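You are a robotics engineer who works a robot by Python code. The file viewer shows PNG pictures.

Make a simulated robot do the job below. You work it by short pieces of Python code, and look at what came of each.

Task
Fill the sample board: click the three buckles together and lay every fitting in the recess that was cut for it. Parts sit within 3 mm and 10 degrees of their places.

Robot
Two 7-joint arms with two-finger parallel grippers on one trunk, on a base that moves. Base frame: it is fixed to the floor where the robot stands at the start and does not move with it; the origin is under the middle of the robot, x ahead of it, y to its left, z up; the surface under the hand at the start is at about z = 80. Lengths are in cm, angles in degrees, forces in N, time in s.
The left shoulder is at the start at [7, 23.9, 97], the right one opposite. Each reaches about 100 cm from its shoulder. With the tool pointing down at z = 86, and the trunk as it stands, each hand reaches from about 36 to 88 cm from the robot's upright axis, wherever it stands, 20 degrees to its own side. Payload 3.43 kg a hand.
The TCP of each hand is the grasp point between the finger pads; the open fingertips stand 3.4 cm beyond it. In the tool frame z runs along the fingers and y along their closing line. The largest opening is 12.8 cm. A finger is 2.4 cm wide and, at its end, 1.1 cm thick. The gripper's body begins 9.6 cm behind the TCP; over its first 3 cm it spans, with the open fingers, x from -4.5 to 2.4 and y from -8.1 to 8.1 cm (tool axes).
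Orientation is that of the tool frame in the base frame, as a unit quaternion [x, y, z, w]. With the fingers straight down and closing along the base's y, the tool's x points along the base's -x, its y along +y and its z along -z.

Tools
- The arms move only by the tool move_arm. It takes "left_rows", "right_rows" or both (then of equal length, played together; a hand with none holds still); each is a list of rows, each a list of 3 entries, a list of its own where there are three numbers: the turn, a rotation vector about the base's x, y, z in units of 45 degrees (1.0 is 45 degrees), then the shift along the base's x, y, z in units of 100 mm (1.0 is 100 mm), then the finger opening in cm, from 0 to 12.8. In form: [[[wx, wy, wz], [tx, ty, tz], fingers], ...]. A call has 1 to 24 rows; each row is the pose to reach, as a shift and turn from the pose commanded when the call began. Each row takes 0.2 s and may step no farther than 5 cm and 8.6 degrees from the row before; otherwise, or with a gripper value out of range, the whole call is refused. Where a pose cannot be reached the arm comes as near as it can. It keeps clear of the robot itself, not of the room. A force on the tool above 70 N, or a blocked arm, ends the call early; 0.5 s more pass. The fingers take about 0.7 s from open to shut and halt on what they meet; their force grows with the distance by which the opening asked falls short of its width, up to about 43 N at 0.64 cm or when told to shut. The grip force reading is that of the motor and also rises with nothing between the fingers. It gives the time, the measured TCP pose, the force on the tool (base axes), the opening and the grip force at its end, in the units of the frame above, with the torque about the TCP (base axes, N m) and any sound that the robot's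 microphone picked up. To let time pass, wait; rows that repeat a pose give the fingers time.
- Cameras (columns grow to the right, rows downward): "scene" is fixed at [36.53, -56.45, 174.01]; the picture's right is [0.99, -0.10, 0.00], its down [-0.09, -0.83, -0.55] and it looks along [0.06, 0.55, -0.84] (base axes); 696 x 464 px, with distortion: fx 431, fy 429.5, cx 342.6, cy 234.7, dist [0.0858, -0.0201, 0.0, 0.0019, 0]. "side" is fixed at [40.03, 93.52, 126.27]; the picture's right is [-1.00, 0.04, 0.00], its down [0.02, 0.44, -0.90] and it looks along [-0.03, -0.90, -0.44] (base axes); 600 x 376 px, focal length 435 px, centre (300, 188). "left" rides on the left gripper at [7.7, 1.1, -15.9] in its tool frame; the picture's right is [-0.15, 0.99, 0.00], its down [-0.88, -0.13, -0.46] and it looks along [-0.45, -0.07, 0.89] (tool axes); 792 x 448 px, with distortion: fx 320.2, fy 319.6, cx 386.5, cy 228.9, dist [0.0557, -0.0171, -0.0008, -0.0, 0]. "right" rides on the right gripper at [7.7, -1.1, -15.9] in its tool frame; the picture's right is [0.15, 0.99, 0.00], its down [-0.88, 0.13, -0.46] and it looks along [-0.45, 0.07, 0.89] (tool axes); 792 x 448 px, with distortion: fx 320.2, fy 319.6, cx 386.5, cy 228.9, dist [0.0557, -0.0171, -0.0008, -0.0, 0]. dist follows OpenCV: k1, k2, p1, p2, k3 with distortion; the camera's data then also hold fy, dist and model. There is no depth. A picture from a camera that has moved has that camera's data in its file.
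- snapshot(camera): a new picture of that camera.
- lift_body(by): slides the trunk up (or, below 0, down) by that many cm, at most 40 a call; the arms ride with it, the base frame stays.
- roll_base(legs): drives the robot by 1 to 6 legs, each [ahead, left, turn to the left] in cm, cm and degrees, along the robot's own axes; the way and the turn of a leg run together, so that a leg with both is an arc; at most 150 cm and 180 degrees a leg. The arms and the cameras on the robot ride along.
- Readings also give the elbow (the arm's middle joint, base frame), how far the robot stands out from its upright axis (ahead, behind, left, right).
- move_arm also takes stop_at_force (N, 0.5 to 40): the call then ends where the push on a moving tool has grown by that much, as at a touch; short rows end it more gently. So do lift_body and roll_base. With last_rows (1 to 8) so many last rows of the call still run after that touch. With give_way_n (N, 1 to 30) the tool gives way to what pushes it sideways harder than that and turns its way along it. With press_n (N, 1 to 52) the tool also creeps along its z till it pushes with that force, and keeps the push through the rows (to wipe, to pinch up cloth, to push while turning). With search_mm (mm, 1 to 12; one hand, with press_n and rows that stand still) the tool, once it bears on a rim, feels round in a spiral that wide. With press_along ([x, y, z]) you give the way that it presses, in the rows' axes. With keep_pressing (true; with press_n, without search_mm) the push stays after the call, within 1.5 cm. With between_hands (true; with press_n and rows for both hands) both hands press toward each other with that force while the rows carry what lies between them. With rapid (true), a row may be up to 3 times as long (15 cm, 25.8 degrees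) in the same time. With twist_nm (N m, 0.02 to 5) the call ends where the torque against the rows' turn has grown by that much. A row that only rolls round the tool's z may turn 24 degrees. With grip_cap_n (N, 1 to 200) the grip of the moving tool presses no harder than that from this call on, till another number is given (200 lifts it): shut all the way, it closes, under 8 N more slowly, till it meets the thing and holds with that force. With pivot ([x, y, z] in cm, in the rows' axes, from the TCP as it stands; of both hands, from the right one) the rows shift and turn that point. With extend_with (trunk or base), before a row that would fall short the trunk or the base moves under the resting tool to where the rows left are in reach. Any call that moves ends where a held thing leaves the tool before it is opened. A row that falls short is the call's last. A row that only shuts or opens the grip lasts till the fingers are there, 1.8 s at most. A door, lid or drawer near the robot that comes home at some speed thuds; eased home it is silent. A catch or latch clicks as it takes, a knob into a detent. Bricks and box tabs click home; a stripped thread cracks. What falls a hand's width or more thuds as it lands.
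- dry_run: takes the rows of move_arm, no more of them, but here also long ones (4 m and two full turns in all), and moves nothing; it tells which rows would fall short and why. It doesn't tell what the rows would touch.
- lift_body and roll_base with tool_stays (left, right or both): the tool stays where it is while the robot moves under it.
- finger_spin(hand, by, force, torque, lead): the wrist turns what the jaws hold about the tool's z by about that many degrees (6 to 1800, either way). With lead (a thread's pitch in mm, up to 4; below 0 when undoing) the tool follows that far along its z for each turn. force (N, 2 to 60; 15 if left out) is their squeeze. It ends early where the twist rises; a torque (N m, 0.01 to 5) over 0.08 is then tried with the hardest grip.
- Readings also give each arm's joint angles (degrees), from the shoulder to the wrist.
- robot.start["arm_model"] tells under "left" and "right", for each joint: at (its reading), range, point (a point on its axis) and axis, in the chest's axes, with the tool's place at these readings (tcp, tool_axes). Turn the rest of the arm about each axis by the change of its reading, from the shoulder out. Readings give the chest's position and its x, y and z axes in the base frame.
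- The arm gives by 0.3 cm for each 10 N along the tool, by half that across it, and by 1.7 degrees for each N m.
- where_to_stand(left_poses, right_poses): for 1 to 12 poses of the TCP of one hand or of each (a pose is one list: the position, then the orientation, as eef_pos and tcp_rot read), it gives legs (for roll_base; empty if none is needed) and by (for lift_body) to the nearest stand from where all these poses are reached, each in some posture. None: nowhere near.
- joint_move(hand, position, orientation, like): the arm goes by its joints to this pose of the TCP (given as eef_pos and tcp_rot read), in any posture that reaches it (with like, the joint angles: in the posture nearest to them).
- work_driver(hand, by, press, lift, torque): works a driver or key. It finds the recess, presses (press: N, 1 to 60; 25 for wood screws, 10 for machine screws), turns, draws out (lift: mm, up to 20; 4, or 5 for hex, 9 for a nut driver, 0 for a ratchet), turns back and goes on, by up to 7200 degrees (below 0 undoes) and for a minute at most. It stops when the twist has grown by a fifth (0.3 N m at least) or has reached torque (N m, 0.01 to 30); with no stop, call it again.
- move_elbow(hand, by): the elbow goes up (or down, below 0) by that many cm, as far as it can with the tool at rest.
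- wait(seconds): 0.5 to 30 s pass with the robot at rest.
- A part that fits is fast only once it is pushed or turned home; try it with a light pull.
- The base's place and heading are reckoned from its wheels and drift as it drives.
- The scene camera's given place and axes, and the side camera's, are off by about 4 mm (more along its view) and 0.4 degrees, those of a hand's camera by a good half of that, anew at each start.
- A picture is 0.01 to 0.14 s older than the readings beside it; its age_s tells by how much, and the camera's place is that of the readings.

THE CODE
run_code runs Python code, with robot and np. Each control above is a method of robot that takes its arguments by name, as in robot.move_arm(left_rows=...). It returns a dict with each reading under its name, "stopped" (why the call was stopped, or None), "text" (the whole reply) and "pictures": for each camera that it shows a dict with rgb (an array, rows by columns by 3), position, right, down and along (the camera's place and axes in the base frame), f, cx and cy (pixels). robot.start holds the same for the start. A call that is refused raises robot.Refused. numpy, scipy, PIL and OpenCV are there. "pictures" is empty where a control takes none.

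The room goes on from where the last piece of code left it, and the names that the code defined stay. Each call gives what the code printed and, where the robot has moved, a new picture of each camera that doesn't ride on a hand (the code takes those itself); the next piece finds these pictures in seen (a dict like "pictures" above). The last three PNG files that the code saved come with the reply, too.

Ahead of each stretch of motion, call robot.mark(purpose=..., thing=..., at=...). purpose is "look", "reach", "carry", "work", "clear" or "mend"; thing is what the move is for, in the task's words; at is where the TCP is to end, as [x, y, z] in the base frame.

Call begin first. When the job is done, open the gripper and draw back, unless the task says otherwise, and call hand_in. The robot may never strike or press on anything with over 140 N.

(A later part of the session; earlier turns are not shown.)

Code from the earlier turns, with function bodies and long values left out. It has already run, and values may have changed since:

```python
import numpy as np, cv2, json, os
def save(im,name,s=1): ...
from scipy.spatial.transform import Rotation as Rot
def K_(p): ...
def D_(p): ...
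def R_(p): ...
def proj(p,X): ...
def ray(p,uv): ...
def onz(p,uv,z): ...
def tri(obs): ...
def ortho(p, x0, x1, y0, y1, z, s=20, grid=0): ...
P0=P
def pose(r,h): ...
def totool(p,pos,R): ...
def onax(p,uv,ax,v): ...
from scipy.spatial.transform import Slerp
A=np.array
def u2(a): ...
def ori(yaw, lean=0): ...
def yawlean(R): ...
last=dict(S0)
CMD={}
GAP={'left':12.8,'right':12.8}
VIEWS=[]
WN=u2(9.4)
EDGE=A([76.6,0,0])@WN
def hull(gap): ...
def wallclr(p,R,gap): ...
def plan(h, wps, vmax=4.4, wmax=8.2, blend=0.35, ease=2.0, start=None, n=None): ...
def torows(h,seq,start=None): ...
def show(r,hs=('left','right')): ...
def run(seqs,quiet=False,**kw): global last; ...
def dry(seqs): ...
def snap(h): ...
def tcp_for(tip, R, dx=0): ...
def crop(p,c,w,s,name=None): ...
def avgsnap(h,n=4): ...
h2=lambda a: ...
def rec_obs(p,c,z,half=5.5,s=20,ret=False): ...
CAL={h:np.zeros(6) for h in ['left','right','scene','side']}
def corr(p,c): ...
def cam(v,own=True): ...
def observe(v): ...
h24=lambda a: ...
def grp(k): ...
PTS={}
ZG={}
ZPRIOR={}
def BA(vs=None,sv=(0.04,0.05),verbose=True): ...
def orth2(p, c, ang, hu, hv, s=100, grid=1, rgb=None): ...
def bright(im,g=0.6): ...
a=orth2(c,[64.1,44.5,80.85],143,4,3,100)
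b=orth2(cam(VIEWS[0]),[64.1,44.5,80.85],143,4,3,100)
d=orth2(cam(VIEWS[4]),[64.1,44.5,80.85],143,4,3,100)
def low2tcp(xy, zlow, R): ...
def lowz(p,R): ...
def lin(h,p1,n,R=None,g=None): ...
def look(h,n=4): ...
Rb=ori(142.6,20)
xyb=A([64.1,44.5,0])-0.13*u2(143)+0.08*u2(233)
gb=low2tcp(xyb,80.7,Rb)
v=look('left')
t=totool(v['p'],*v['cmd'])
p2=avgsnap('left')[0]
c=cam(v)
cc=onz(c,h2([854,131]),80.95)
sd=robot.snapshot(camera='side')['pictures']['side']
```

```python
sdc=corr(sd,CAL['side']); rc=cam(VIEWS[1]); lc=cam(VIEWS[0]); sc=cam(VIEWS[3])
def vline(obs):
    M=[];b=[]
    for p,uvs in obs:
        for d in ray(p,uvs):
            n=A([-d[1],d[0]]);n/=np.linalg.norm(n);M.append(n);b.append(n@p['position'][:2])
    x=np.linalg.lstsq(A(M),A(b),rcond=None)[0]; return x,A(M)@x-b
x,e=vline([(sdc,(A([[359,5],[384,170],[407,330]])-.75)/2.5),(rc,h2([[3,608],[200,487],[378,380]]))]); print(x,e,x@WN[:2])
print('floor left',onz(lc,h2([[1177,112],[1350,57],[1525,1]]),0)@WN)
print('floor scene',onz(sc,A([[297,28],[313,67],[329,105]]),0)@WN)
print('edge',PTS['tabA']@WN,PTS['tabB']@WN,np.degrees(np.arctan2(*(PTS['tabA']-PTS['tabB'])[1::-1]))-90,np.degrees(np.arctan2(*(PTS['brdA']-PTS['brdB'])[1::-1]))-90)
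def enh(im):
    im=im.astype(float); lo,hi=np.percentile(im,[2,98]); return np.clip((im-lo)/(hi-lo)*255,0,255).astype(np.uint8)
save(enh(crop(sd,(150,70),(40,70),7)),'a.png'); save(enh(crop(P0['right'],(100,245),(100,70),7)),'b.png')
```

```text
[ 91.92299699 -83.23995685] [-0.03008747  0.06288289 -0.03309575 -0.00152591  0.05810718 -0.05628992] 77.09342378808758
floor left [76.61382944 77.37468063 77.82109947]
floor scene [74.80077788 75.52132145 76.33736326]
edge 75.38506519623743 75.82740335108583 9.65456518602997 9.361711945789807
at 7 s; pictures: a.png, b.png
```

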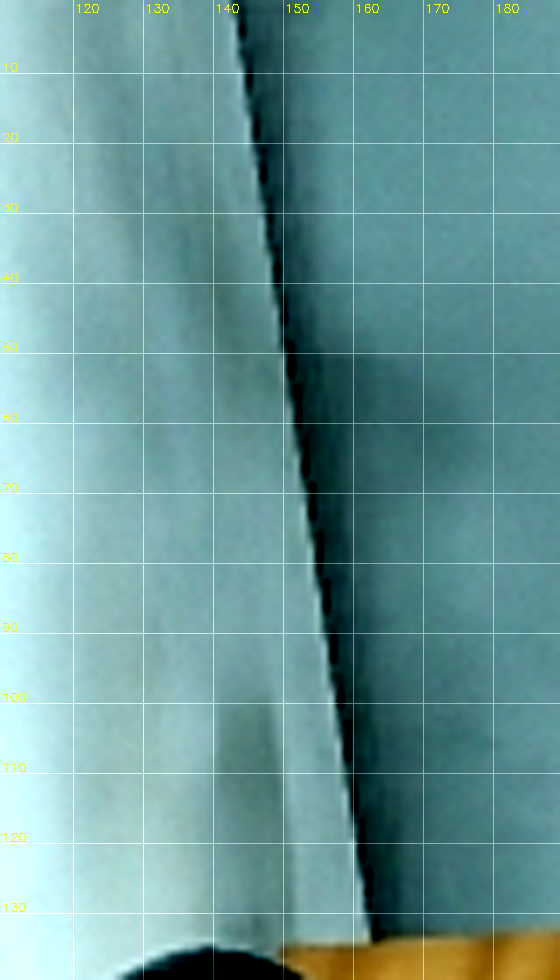

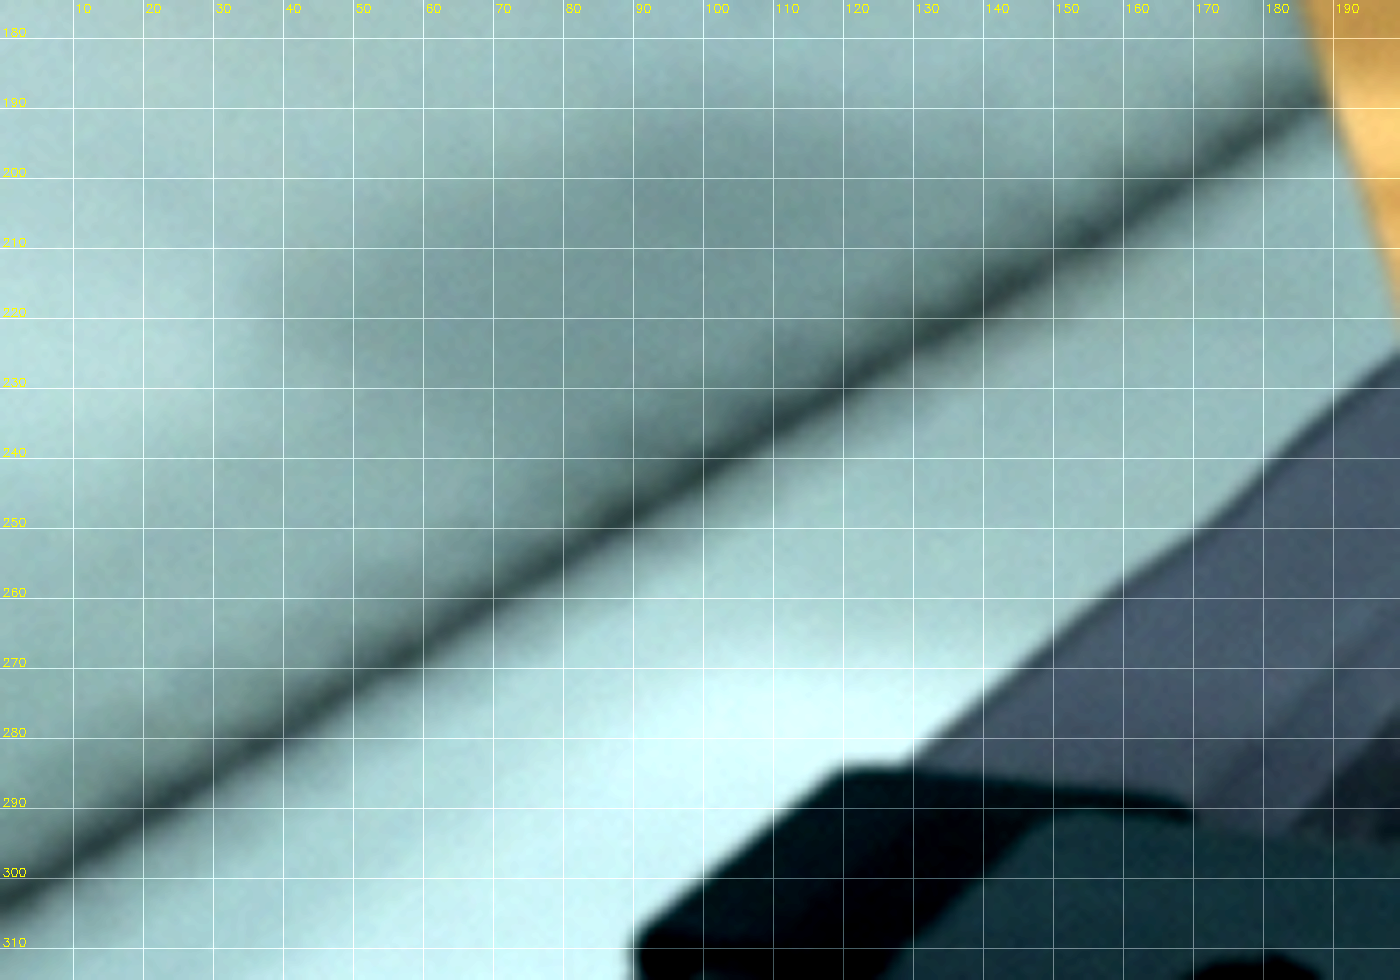

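```python
def hull(gap):
    w=max(6.3,gap/2+1.7); pts=[]
    for sy in (-1,1):
        for x in (-2.5,2.5):
            for z in (-9.6,-14.5): pts.append([x,sy*w,z,0])
        for z in (-9.6,-14.5): pts.append([-4.6,sy*2.2,z,0])
        for x in (-1.2,1.2): pts.append([x,sy*(gap/2+1.1),3.4,0]); pts.append([x,sy*(gap/2+1.8),0.6,0])
    pts+=[[8.3,1.1,-17,2.8],[8.3,-1.1,-17,2.8],[0,0,-23.6,5.5]]
    return A(pts,float)
MNT={}
def mount(h):
    ts=[totool(w['p'],*w['pose']) for w in VIEWS if w['h']==h]
    nom=A([7.7,1.1 if h=='left' else -1.1,-15.9])
    pos=(np.sum([t['position'] for t in ts],0)+4*nom)/(len(ts)+4)
    M=Rot.from_matrix([R_(t) for t in ts]).mean().as_matrix(); MNT[h]=(pos,M); return MNT[h]
def toolpose(v):
    # tool pose from the picture's own (refined) camera pose
    p=corr(v['p'],v.get('d',np.zeros(6))); pos,M=MNT[v['h']]
    R=Rot.from_matrix(R_(p).T@M); return p['position']-R.apply(pos),R
mount('left');mount('right')
for w in VIEWS:
    if w['h']=='left': tp=toolpose(w); print(np.round(tp[0],2),np.round(yawlean(tp[1]),2),w['pose'][0],np.round(yawlean(w['pose'][1]),2))
Rb=ori(147.5,26); xyb=cc-0.04*u2(240)+(1.05-1.2*np.cos(np.radians(26)))*u2(147.5)
gb=low2tcp(xyb,80.6,Rb)
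s=plan('left',[(CMD['left'][0]+[0.5,-1.5,1.6],ori(144,22),4.9),(gb+[-.4,.3,1.8],Rb,4.8),(gb,Rb,4.8)],vmax=2.0,wmax=4)
dry({'left':s})
robot.mark(purpose='mend',thing='blue buckle, pronged half',at=gb.tolist())
r=run({'left':s})
v=look('left'); tp=toolpose(v); print(np.round(tp[0]-CMD['left'][0],2),np.round(yawlean(tp[1]),2),lowz(*tp))
save(bright(orth2(cam(v),cc,147.5,4.5,4.5,100)),'a.png'); save(v['p']['rgb'],'b.png',2)
```

```text
[ 60.02  28.01 114.15] [0.05 0.06 0.03] [ 59.82  27.92 114.04] [0.11 0.11 0.11]
[61.46 45.66 91.04] [144.    19.97   0.44] [61.52 45.71 91.15] [143.97  20.     0.41]
[63.09 44.95 84.45] [142.68  20.     0.39] [62.91 44.95 84.46] [142.63  19.92   0.32]
8 rows; wall {'left': np.float64(0.4)} every row is in reach
left t 9.1 p [66.49 37.58 84.34] ylr [147.3  25.9  -0. ] err [-0.22 -0.07  0.16] F [-0.5, 0.6, -0.4] gap 4.79 0.0 q [122.1, 60.1, -121.1, 99.8, -76.4, 58.9, 2.4]
  stopped: None | ["left joints allow a turn about the tool's z of: [170.0, -170.0]"]
[-0.2  -0.    0.25] [147.31  25.85   0.18] 80.85181884473232
at 9 s; pictures: scene, side, a.png, b.png
```

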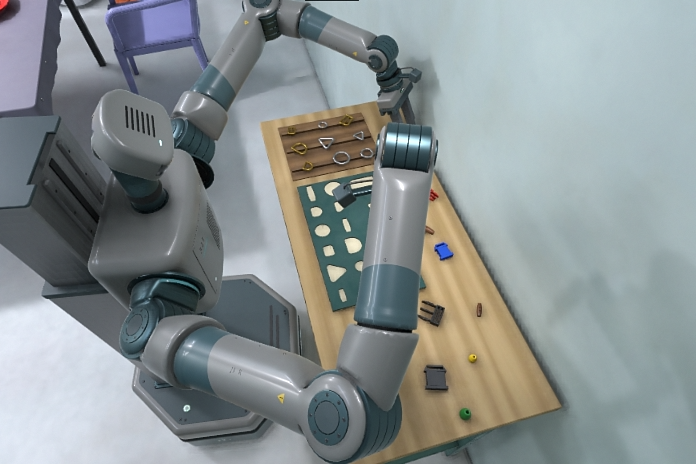

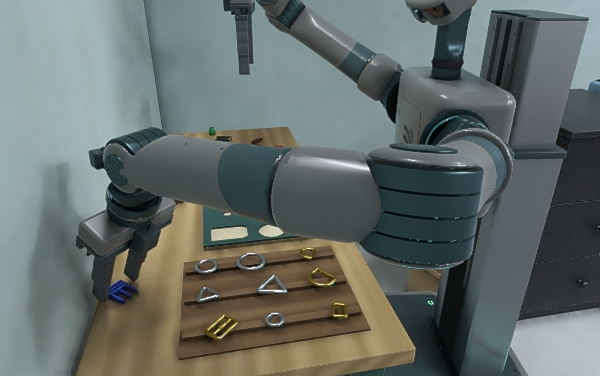

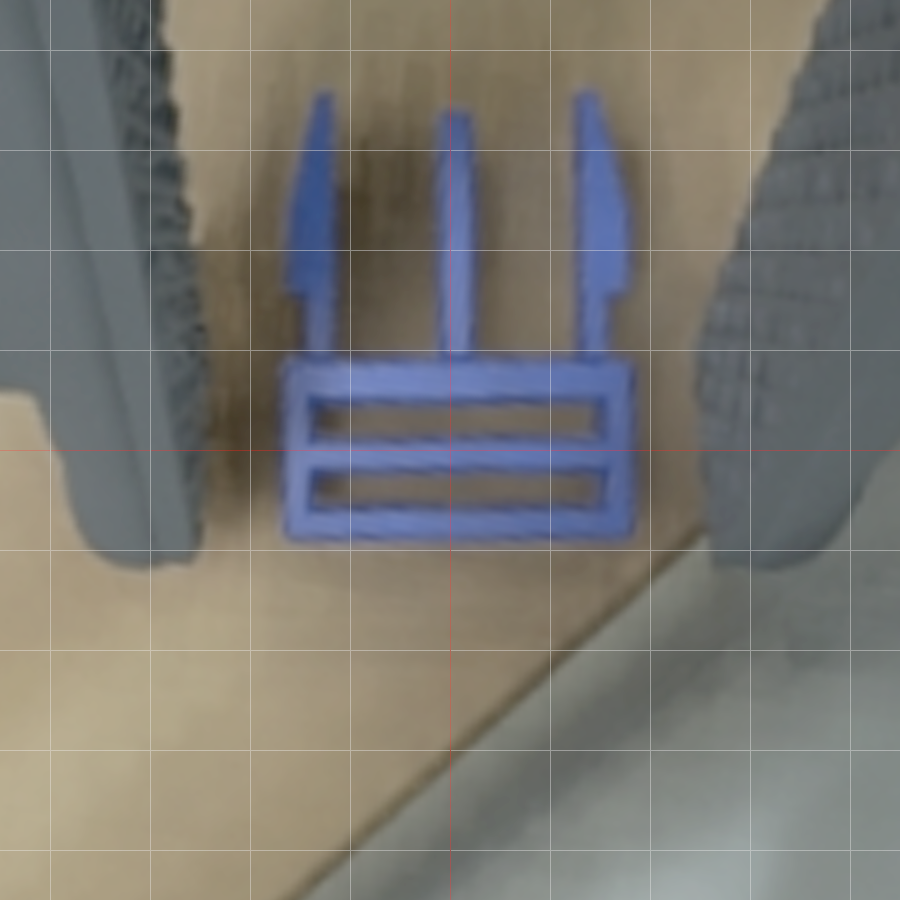

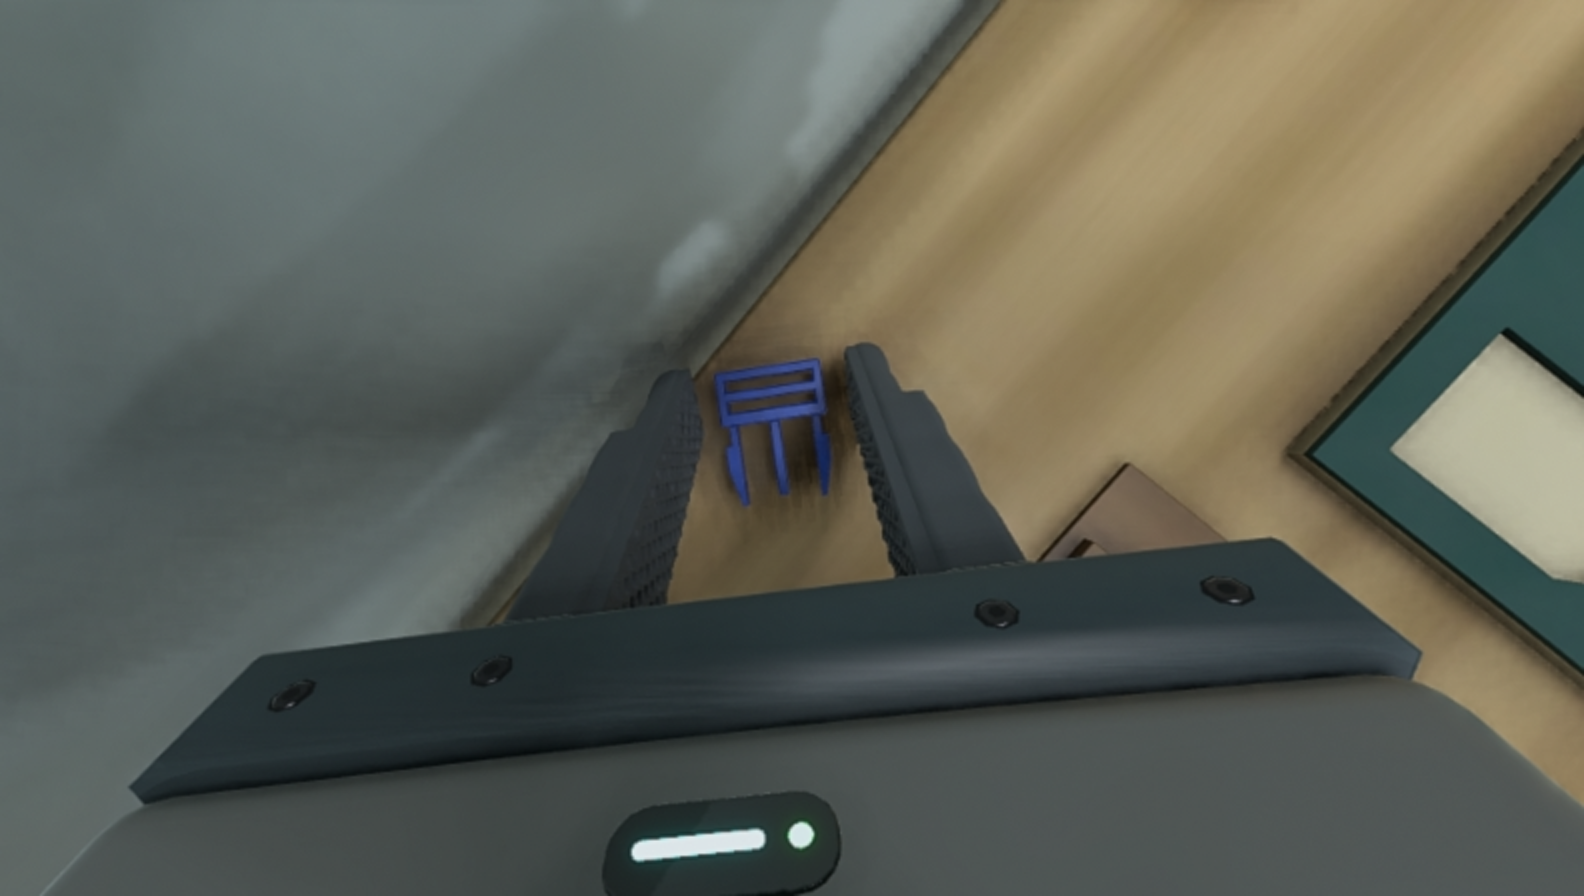

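```python
v['obs']=dict(trayA=h2([1129,464]),brdA=h2([1309,455]))
p0=CMD['left'][0]
s=lin('left',p0-0.08*u2(237.5)+[0,0,-0.55],2)
s+= [(s[-1][0]+[0,0,-0.08*k],Rb,4.8) for k in range(1,14)]
robot.mark(purpose='reach',thing='blue buckle, pronged half',at=(p0+[0,0,-1]).tolist())
r=run({'left':s},stop_at_force=3)
print(r['text'].split('stands out')[0][-500:])
v=look('left'); tp=toolpose(v); print(np.round(tp[0],2),np.round(yawlean(tp[1]),2),lowz(*tp),lowz(*pose(last,'left')))
save(bright(orth2(cam(v),cc,147.5,4.5,4.5,100)),'a.png')
```

```text
left t 11.3 p [66.69 37.79 83.68] ylr [ 1.477e+02  2.610e+01 -1.000e-01] err [0. 0. 0.] F [-0.8, -0.3, 1.1] gap 4.79 0.3 q [121.2, 60.2, -121.2, 99.9, -77.3, 58.0, 2.8]
  stopped: stopped in row 8 (left hand): the force on the tool changed by as much as was asked; the commanded pose now lies on the row's line, as far along as the tool got | ["left joints allow a turn about the tool's z of: [170.0, -170.0]", "stopped in row 8 (left hand): the force on the tool changed by as much as was asked; the commanded pose now lies on the row's line, as far along as the tool got"]
 58.0, 2.8]
left_elbow: [28.38, 59.42, 107.64]
right_eef_pos: [49.39, -16.9, 108.61]
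right_tcp_rot: [0.0, 1.0, -0.002, 0.0]
right_contact_force: [-0.8, 0.8, -0.5]
right_ft_torque: [0.01, 0.03, -0.01]
right_finger_gap: 12.8
right_finger_force: 0.0
right_joint angles: [120.3, 33.6, -75.1, 98.2, -57.5, 115.3, -104.5]
right_elbow: [38.74, -45.18, 116.29]
left joints allow a turn about the tool's z of: [170.0, -170.0]
trunk travel left (down, up): [-44.9, 49.1]
robot x, y, heading: [0.1, -0.17, 0.1]

[66.68 37.6  83.68] [147.72  26.14   0.18] 80.09416290712365 80.09863604106071
at 11 s; pictures: scene, side, a.png
```

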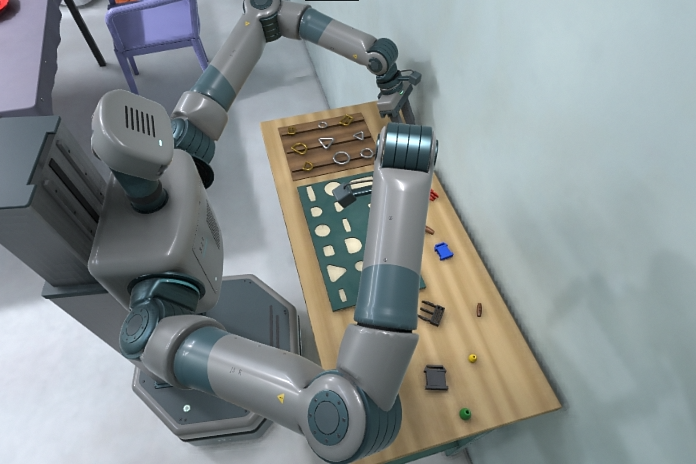

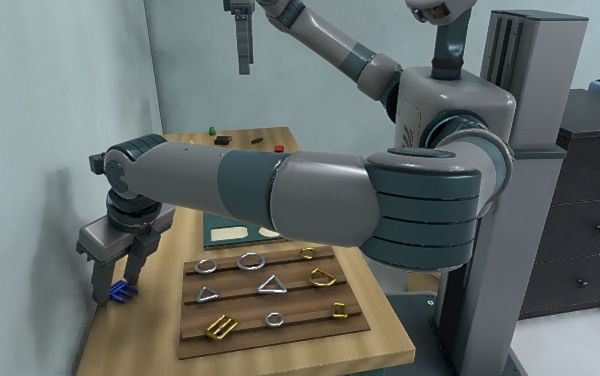

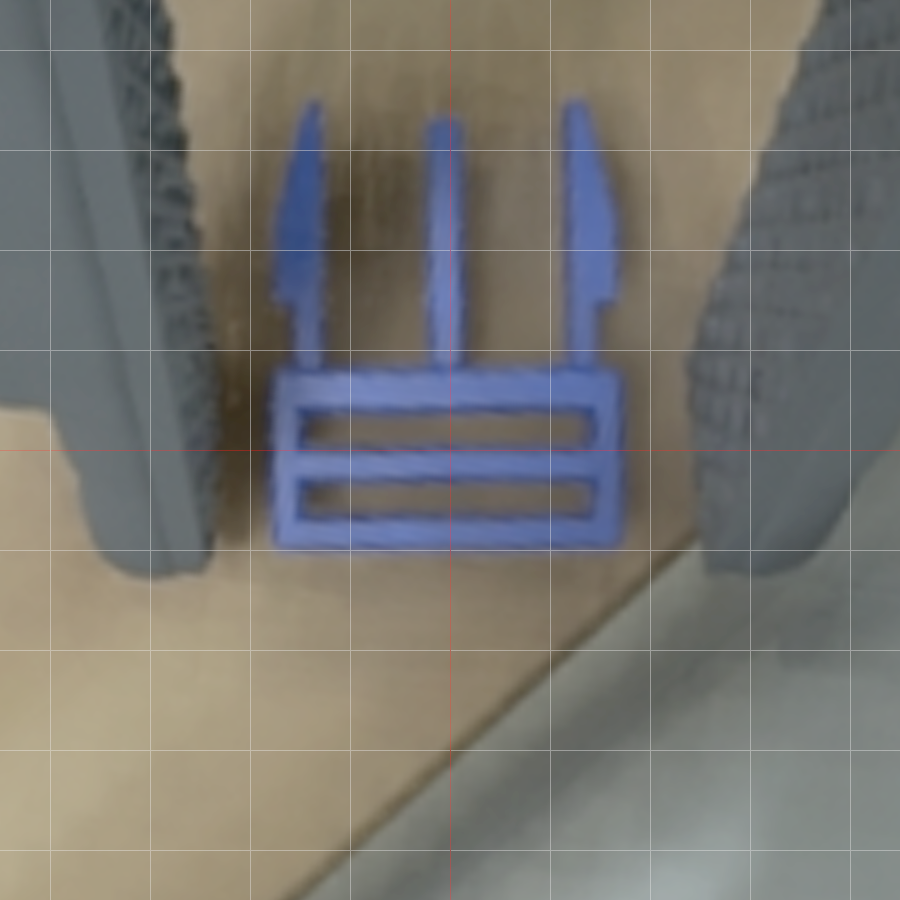

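```python
ZPRIOR['tab']=(80.05,0.06)
BA(sv=(0.07,0.07))
p0=CMD['left'][0]; Rb=CMD['left'][1]
p1=p0+[0,0,0.15]+0.06*u2(237.5)
s=[(p1,Rb,4.3),(p1,Rb,3.7),(p1,Rb,3.1),(p1,Rb,2.6)]
r=run({'left':s})
v=look('left'); tp=toolpose(v); print(np.round(tp[0],2),np.round(yawlean(tp[1]),2),lowz(*tp),lowz(*pose(last,'left')))
vGraspBlue=v
save(bright(orth2(cam(v),np.r_[cc[:2],81.2],147.5,4.5,4.5,100)),'a.png')
a=orth2(cam(VIEWS[0]),[68.8,-2.5,81.2],-72,4,4,70); b=orth2(cam(VIEWS[1]),[68.8,-2.5,81.2],-72,4,4,70); d=orth2(cam(VIEWS[3]),[68.8,-2.5,81.2],-72,4,4,70)
save(np.hstack([a,b,d]),'b.png')
```

```text
left [ 0.08  0.14 -0.1   0.03  0.    0.1 ] +- [0.08 0.1  0.11 0.14 0.11 0.13]
right [-0.07 -0.01 -0.28 -0.11  0.17 -0.11] +- [0.15 0.15 0.17 0.18 0.14 0.14]
scene [ 0.48  0.1   0.59 -0.25 -0.44 -0.06] +- [0.36 0.29 0.38 0.14 0.18 0.17]
side [-0.19  0.1   0.3   0.21  0.05 -0.07] +- [0.22 0.21 0.26 0.12 0.14 0.17]
{'brd': (81.14, 0.11), 'pringL': (81.63, 0.11), 'pringM': (81.59, 0.12), 'rail': (81.16, 0.12), 'rec': (81.02, 0.1), 'tab': (80.03, 0.06), 'tray': (80.38, 0.11)}
left 21 rms 0.28 [ 0.01 -0.01  0.06 -0.01  0.    0.  ] {}
right 22 rms 0.20 [-0.01 -0.   -0.03 -0.01  0.01 -0.01] {}
left 10 rms 0.43 [ 0.08  0.04 -0.01  0.01 -0.02 -0.  ] {'brdA': [1.3, 0.5]}
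scene 15 rms 0.31 0 {}
side 19 rms 0.21 0 {}
left 7 rms 0.25 [-0.08  0.01 -0.08  0.01  0.02 -0.  ] {}
left 2 rms 0.34 [ 0.01 -0.02  0.01 -0.01  0.    0.01] {}
left t 12.4 p [66.69 37.64 83.73] ylr [147.8  26.    0.3] err [ 0.03 -0.1  -0.1 ] F [-0.3, 0.3, 0.2] gap 3.34 42.6 q [121.2, 60.1, -121.0, 99.7, -76.9, 58.3, 2.7]
  stopped: None | ["left joints allow a turn about the tool's z of: [170.0, -170.0]"]
[66.79 37.66 83.71] [147.72  25.97   0.29] 80.13086697030137 80.1478056314732
at 12 s; pictures: scene, side, a.png, b.png
```

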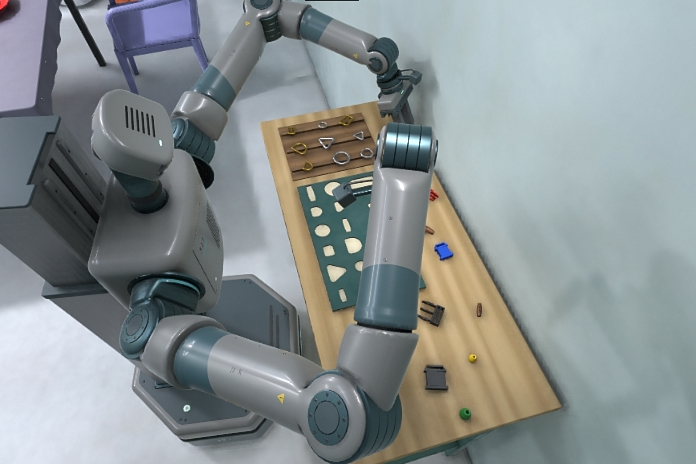

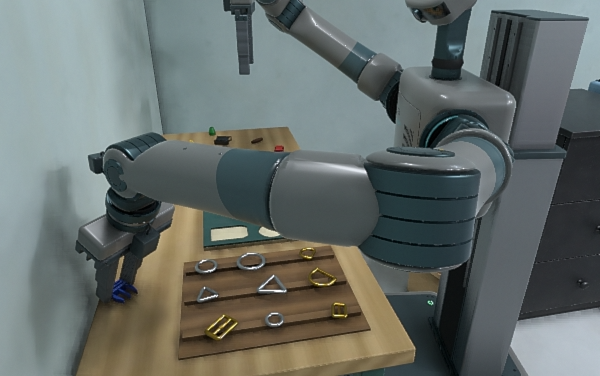

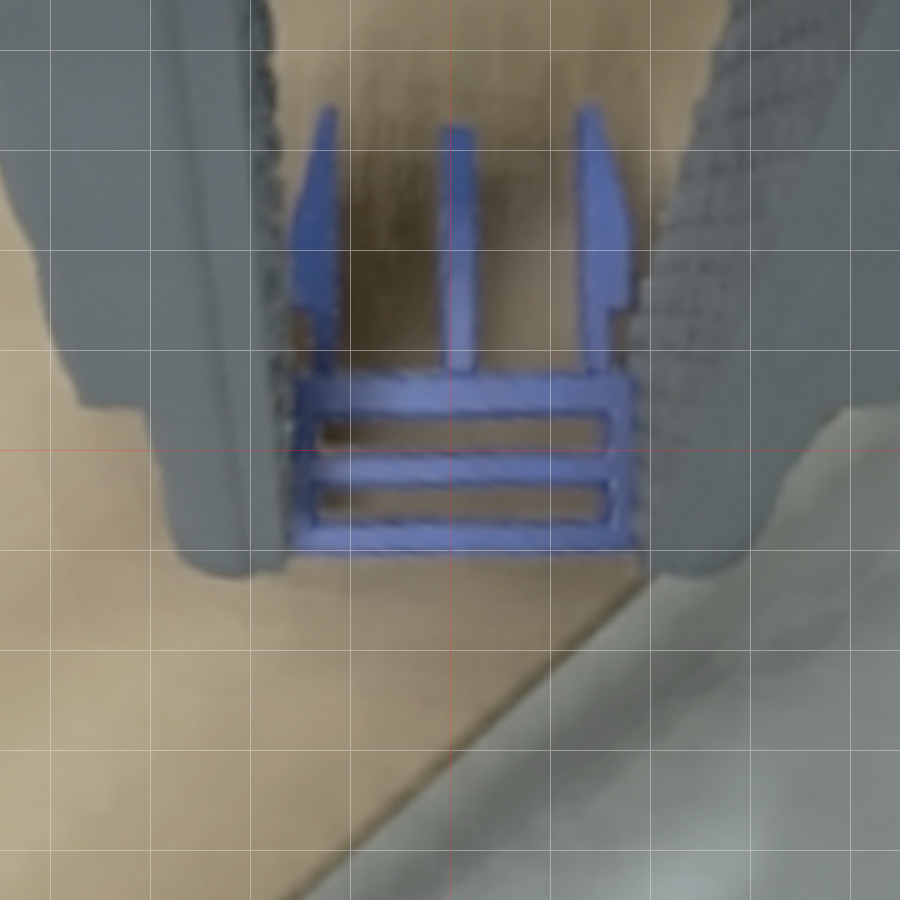

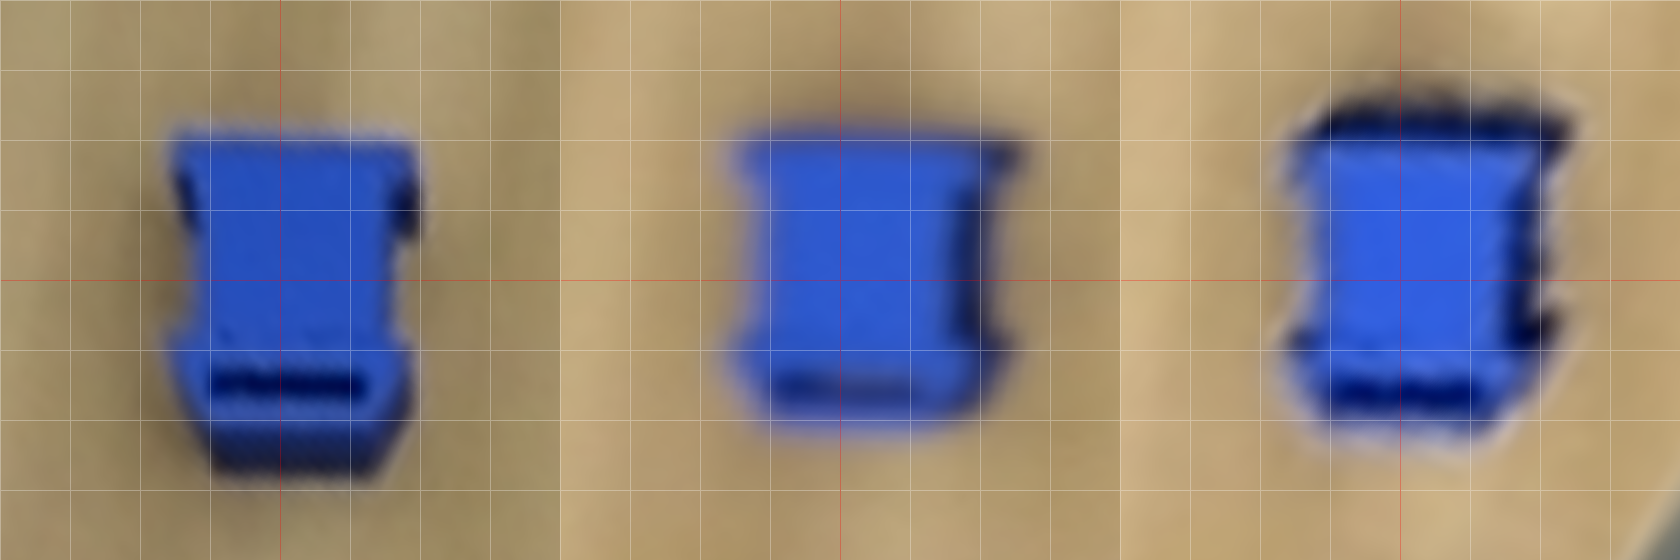

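```python
def tcam(v):
    # calibrated camera in the tool's frame
    pos,M=MNT[v['h']]; q=dict(v['p']); q['position']=pos; q['right'],q['down'],q['along']=M
    return corr(q,CAL[v['h']])
def w2t(v,X): p,R=toolpose(v); return R.inv().apply(A(X)-p)
def t2w(v,X): p,R=toolpose(v); return R.apply(X)+p
mb=w2t(v,np.r_[cc[:2],81.2]-0.12*u2(147.5)-0.13*u2(237.5)); print('male base top in tool',mb)
ZT=80.05
Fb=A([68.8,-2.5,81.2])-0.17*u2(17); aF=-73
Ri=ori(aF+180,26)
tgt=Fb+6.3*u2(aF); pi=tgt-Ri.apply(mb); print(pi,wallclr(pi,Ri,4.5))
p0=CMD['left'][0]
sL=plan('left',[(p0+[-1.5,0,4.5],ori(146,26),2.6),(A([66.3,12,89.5]),ori(122,26),2.6),(pi+[-0.4,0.5,4.5],Ri,2.6),(pi+[0,0,0.9],Ri,2.6)],vmax=3.8,blend=0.45)
sR=plan('right',[([57.5,-37.5,98],ori(-30),5)],n=len(sL))
dry({'left':sL,'right':sR})
print(min(lowz(p,R) for p,R,g in sL[2:-3]))
robot.mark(purpose='carry',thing='blue buckle, pronged half',at=pi.tolist())
r=run({'left':sL,'right':sR})
v=look('left'); vr=look('right'); observe(v); observe(vr); print(v['obs'].keys(),vr['obs'].keys())
save(bright(orth2(cam(v),Fb+2.5*u2(aF),aF+180,6,4,100)),'a.png'); save(v['p']['rgb'],'b.png',2); save(vr['p']['rgb'],'c.png',2)
```

```text
male base top in tool [ 0.26572127 -0.05093699  2.92442058]
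[69.98601675 -7.13495756 83.71196727] 2.705242422300273
16 rows; wall {'left': np.float64(1.4), 'right': np.float64(20.0)} every row is in reach
84.8773656300176
left t 17.3 p [69.87 -7.22 84.38] ylr [106.9  25.9   0.2] err [-0.12 -0.09 -0.23] F [-0.3, 0.2, 0.5] gap 3.34 42.3 q [108.1, 13.3, -105.9, 78.3, -64.2, 57.3, -14.0]
right t 17.3 p [ 57.4  -37.38  98.1 ] ylr [-30.    0.3   0.2] err [-0.1   0.12  0.1 ] F [1.0, -0.3, 0.0] gap 4.97 0.1 q [125.5, 53.1, -103.3, 93.7, -67.7, 103.8, -109.1]
  stopped: None | ["left joints allow a turn about the tool's z of: [160.0, -220.0]", "right joints allow a turn about the tool's z of: [290.0, -60.0]"]
dict_keys(['blueB', 'ringS']) dict_keys([])
at 17 s; pictures: scene, side, a.png, b.png, c.png
```

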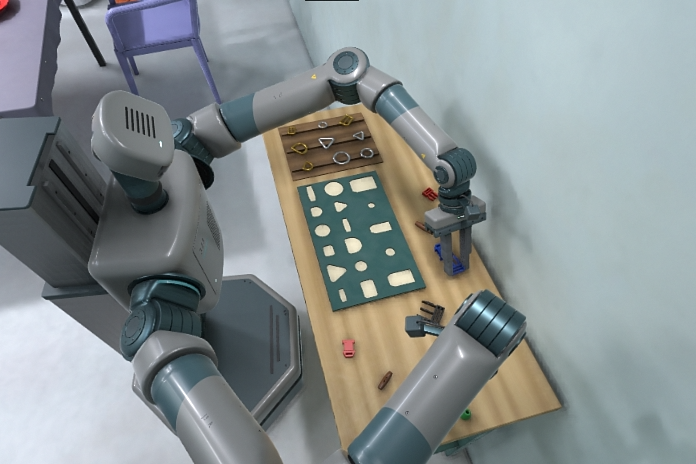

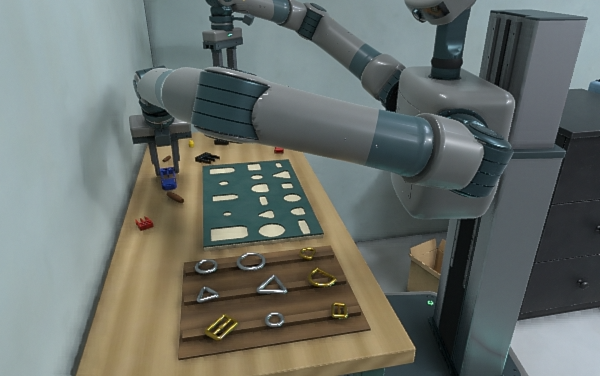

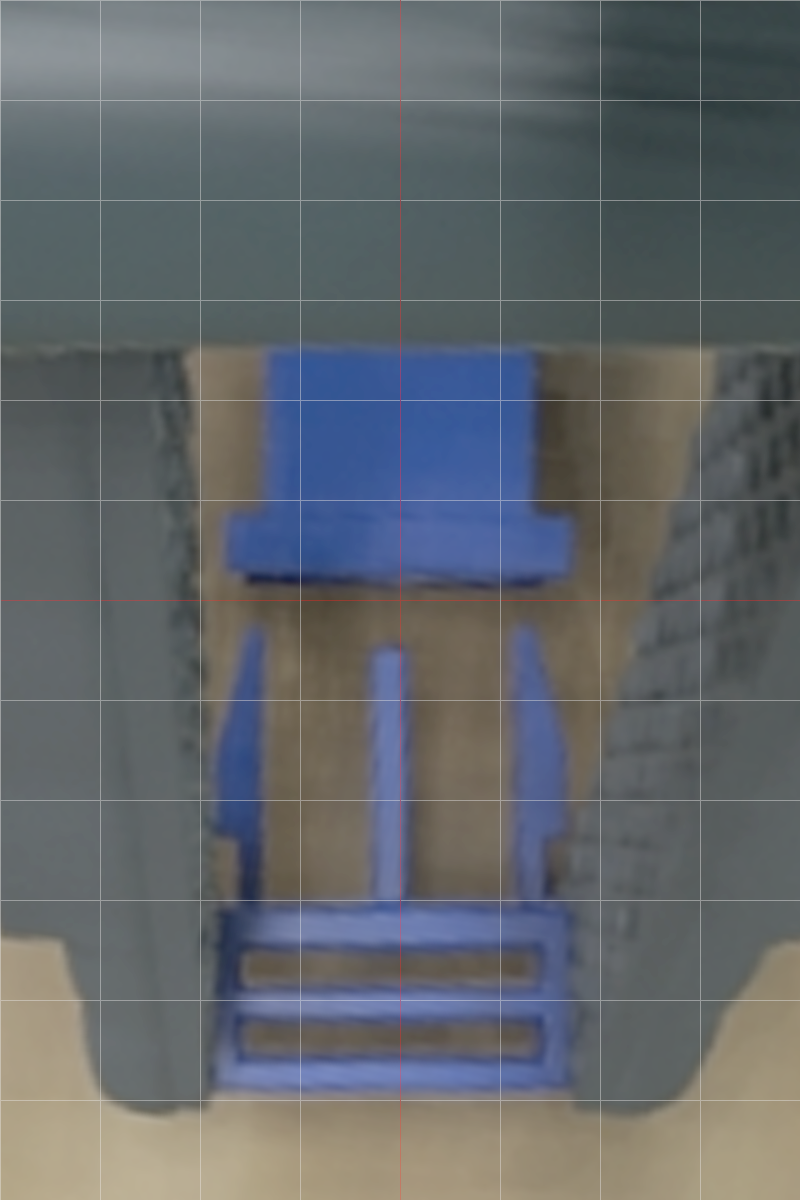

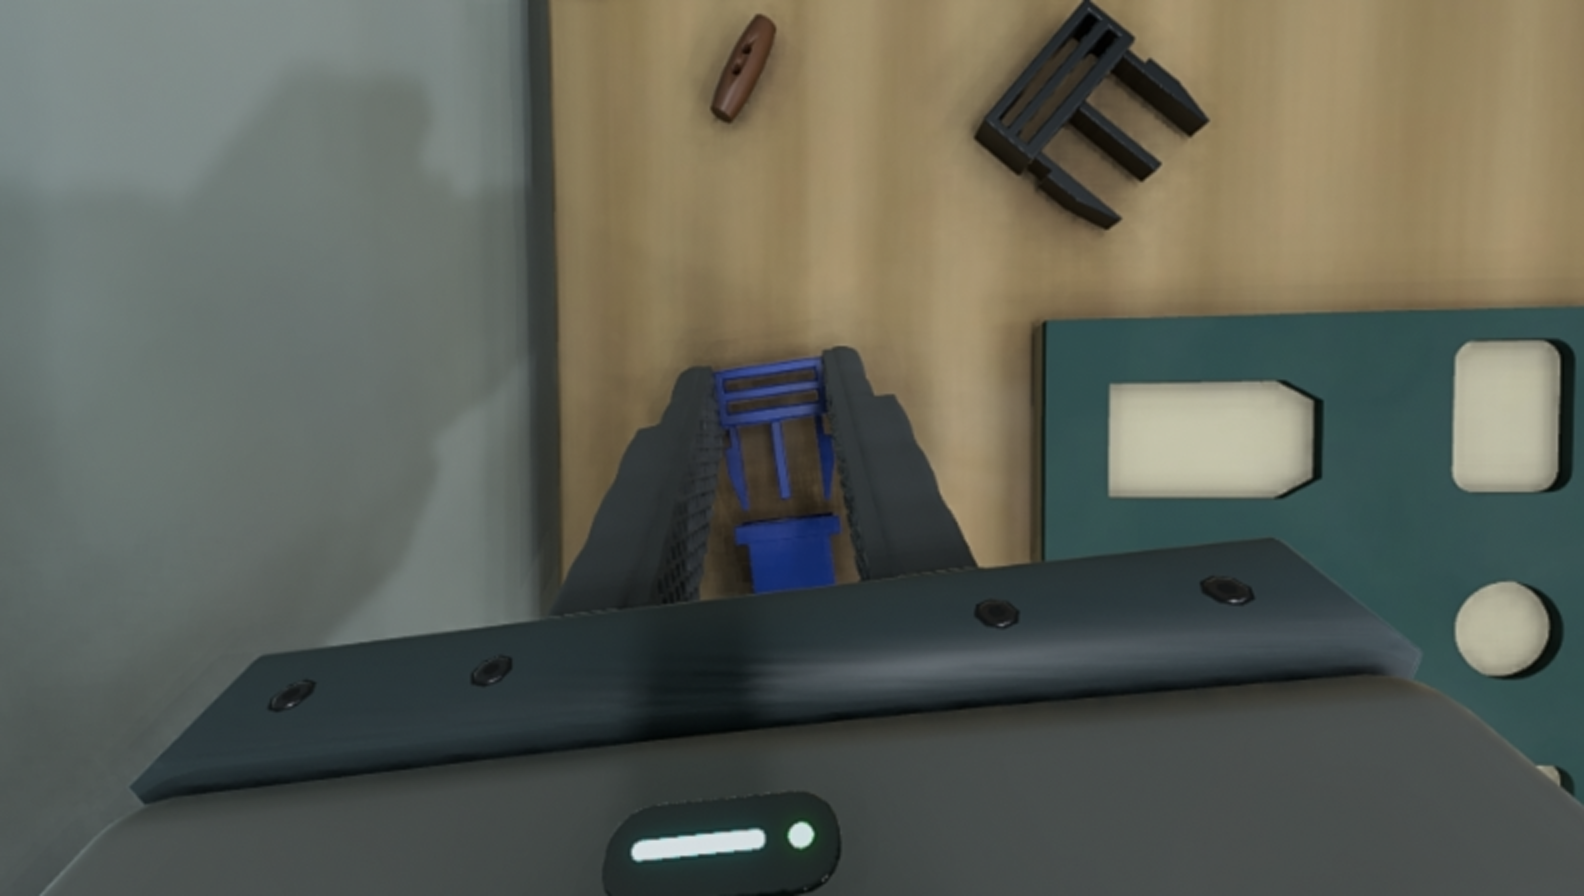

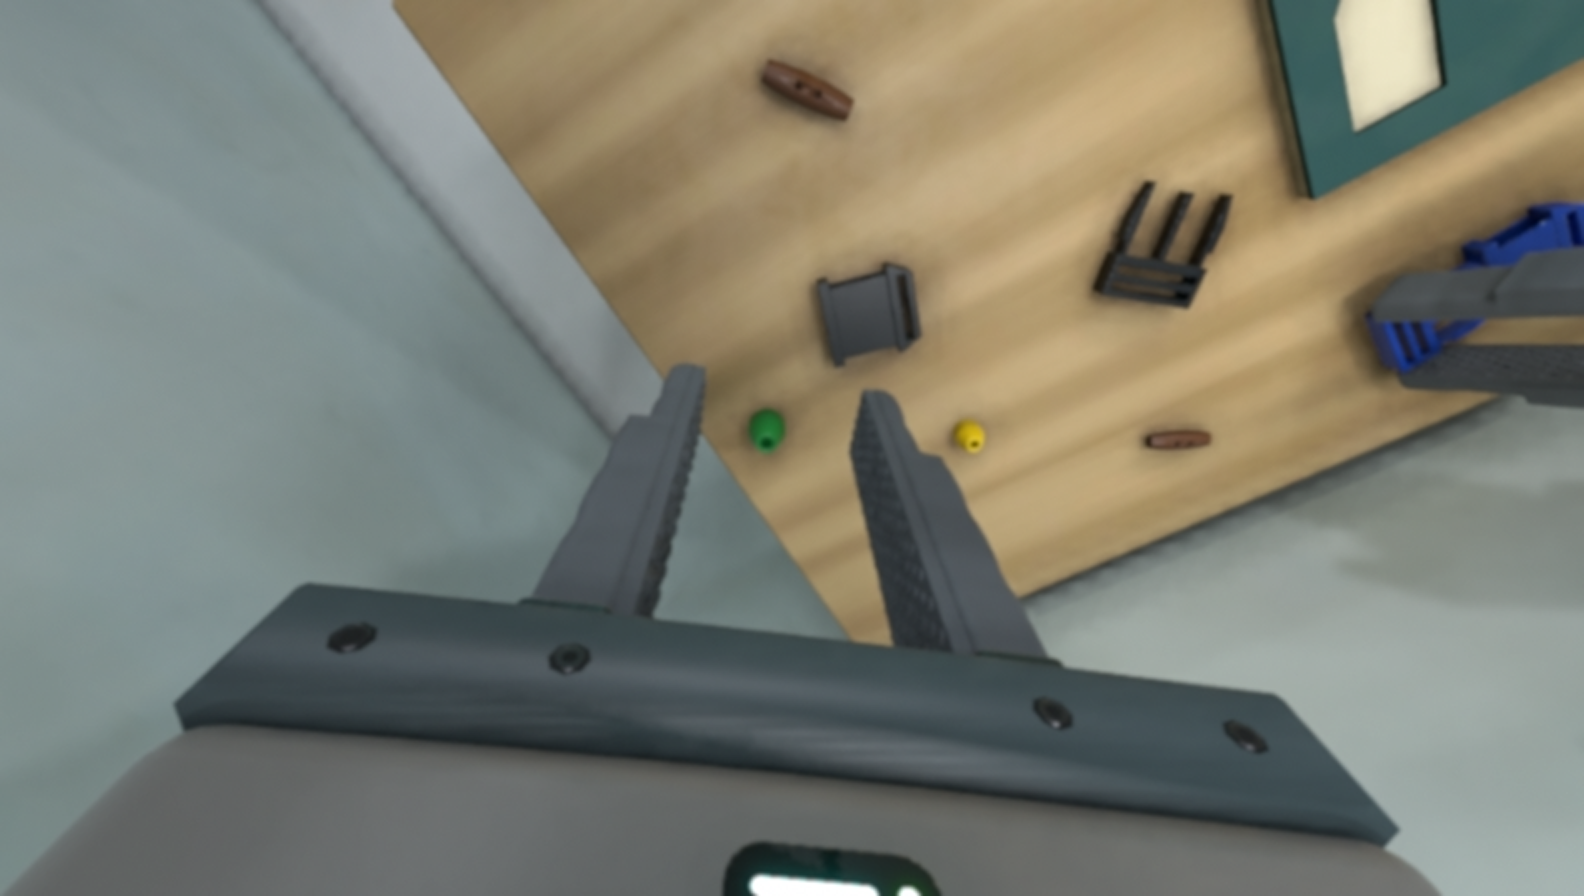

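```python
v['obs']['brdB']=h2([1046,322]); vr['obs']={'brdB':h2([1314,198])}
vs2=dict(h='scene',p=avgsnap('scene',6)[0]); VIEWS.append(vs2); observe(vs2); print(len(vs2['obs']))
BA(sv=(0.07,0.07))
vPre=v
crop(v['p'],(547,58),(65,58),10,'b.png'); save(bright(crop(v['p'],(547,58),(65,58),10),0.5),'b.png')
p0,R0=CMD['left']; Rn=Rot.from_euler('z',-0.8,degrees=True)*R0
p1=p0-0.12*u2(197)+0.1*u2(107)
s=[(p1+[0,0,-0.25],Rn,2.6),(p1+[0,0,-0.45],Rn,2.6)]+[(p1+[0,0,-0.45-0.07*k],Rn,2.6) for k in range(1,13)]
r=run({'left':s},stop_at_force=2.5)
v=look('left'); tp=toolpose(v); print(np.round(tp[0],2),np.round(yawlean(tp[1]),2),lowz(*tp),lowz(*pose(last,'left')))
save(bright(orth2(cam(v),Fb+2.5*u2(aF),aF+180,5,3,130)),'a.png')
pr=avgsnap('right')[0]; save(bright(crop(pr,(735,145),(57,50),10),0.7),'c.png')
```

```text
15
left [ 0.07  0.21 -0.18 -0.02 -0.01  0.16] +- [0.07 0.09 0.1  0.12 0.09 0.1 ]
right [-0.22 -0.01 -0.39 -0.06  0.16 -0.02] +- [0.13 0.13 0.14 0.16 0.14 0.11]
scene [ 0.54  0.18  0.27 -0.24 -0.41 -0.01] +- [0.33 0.27 0.27 0.13 0.17 0.13]
side [-0.08  0.08  0.18  0.19  0.09  0.01] +- [0.21 0.21 0.23 0.12 0.13 0.16]
{'brd': (81.12, 0.11), 'pringL': (81.61, 0.11), 'pringM': (81.57, 0.11), 'rail': (81.15, 0.12), 'rec': (81.01, 0.1), 'tab': (80.02, 0.06), 'tray': (80.37, 0.11)}
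left 21 rms 0.32 [-0.01 -0.01  0.04 -0.02 -0.    0.03] {}
right 22 rms 0.19 [-0.02 -0.   -0.04 -0.01  0.01 -0.  ] {}
left 10 rms 0.44 [ 0.08  0.04  0.    0.01 -0.02  0.01] {'brdA': [1.3, 0.5]}
scene 15 rms 0.32 0 {}
side 19 rms 0.21 0 {}
left 7 rms 0.24 [-0.09 -0.01 -0.05  0.    0.02  0.01] {}
left 2 rms 0.37 [-0.   -0.05  0.02 -0.02  0.01  0.02] {}
left 3 rms 0.22 [ 0.02  0.06 -0.03  0.02 -0.01 -0.05] {}
right 1 rms 0.02 [-0. -0.  0.  0.  0.  0.] {}
scene 15 rms 0.05 0 {}
left t 20.4 p [70.   -7.07 83.54] ylr [106.4  25.8   0.2] err [0. 0. 0.] F [-0.2, 0.7, 1.9] gap 3.34 42.2 q [107.2, 13.4, -105.9, 78.0, -64.5, 57.2, -15.1]
  stopped: stopped in row 13 (left hand): the force on the tool changed by as much as was asked; the commanded pose now lies on the row's line, as far along as the tool got | ["left joints allow a turn about the tool's z of: [160.0, -220.0]", "stopped in row 13 (left hand): the force on the tool changed by as much as was asked; the commanded pose now lies on the row's line, as far along as the tool got"]
[69.89 -6.99 83.71] [106.31  25.92   0.31] 80.1302337200468 79.95683288888445
at 20 s; pictures: scene, side, b.png, a.png, c.png
```

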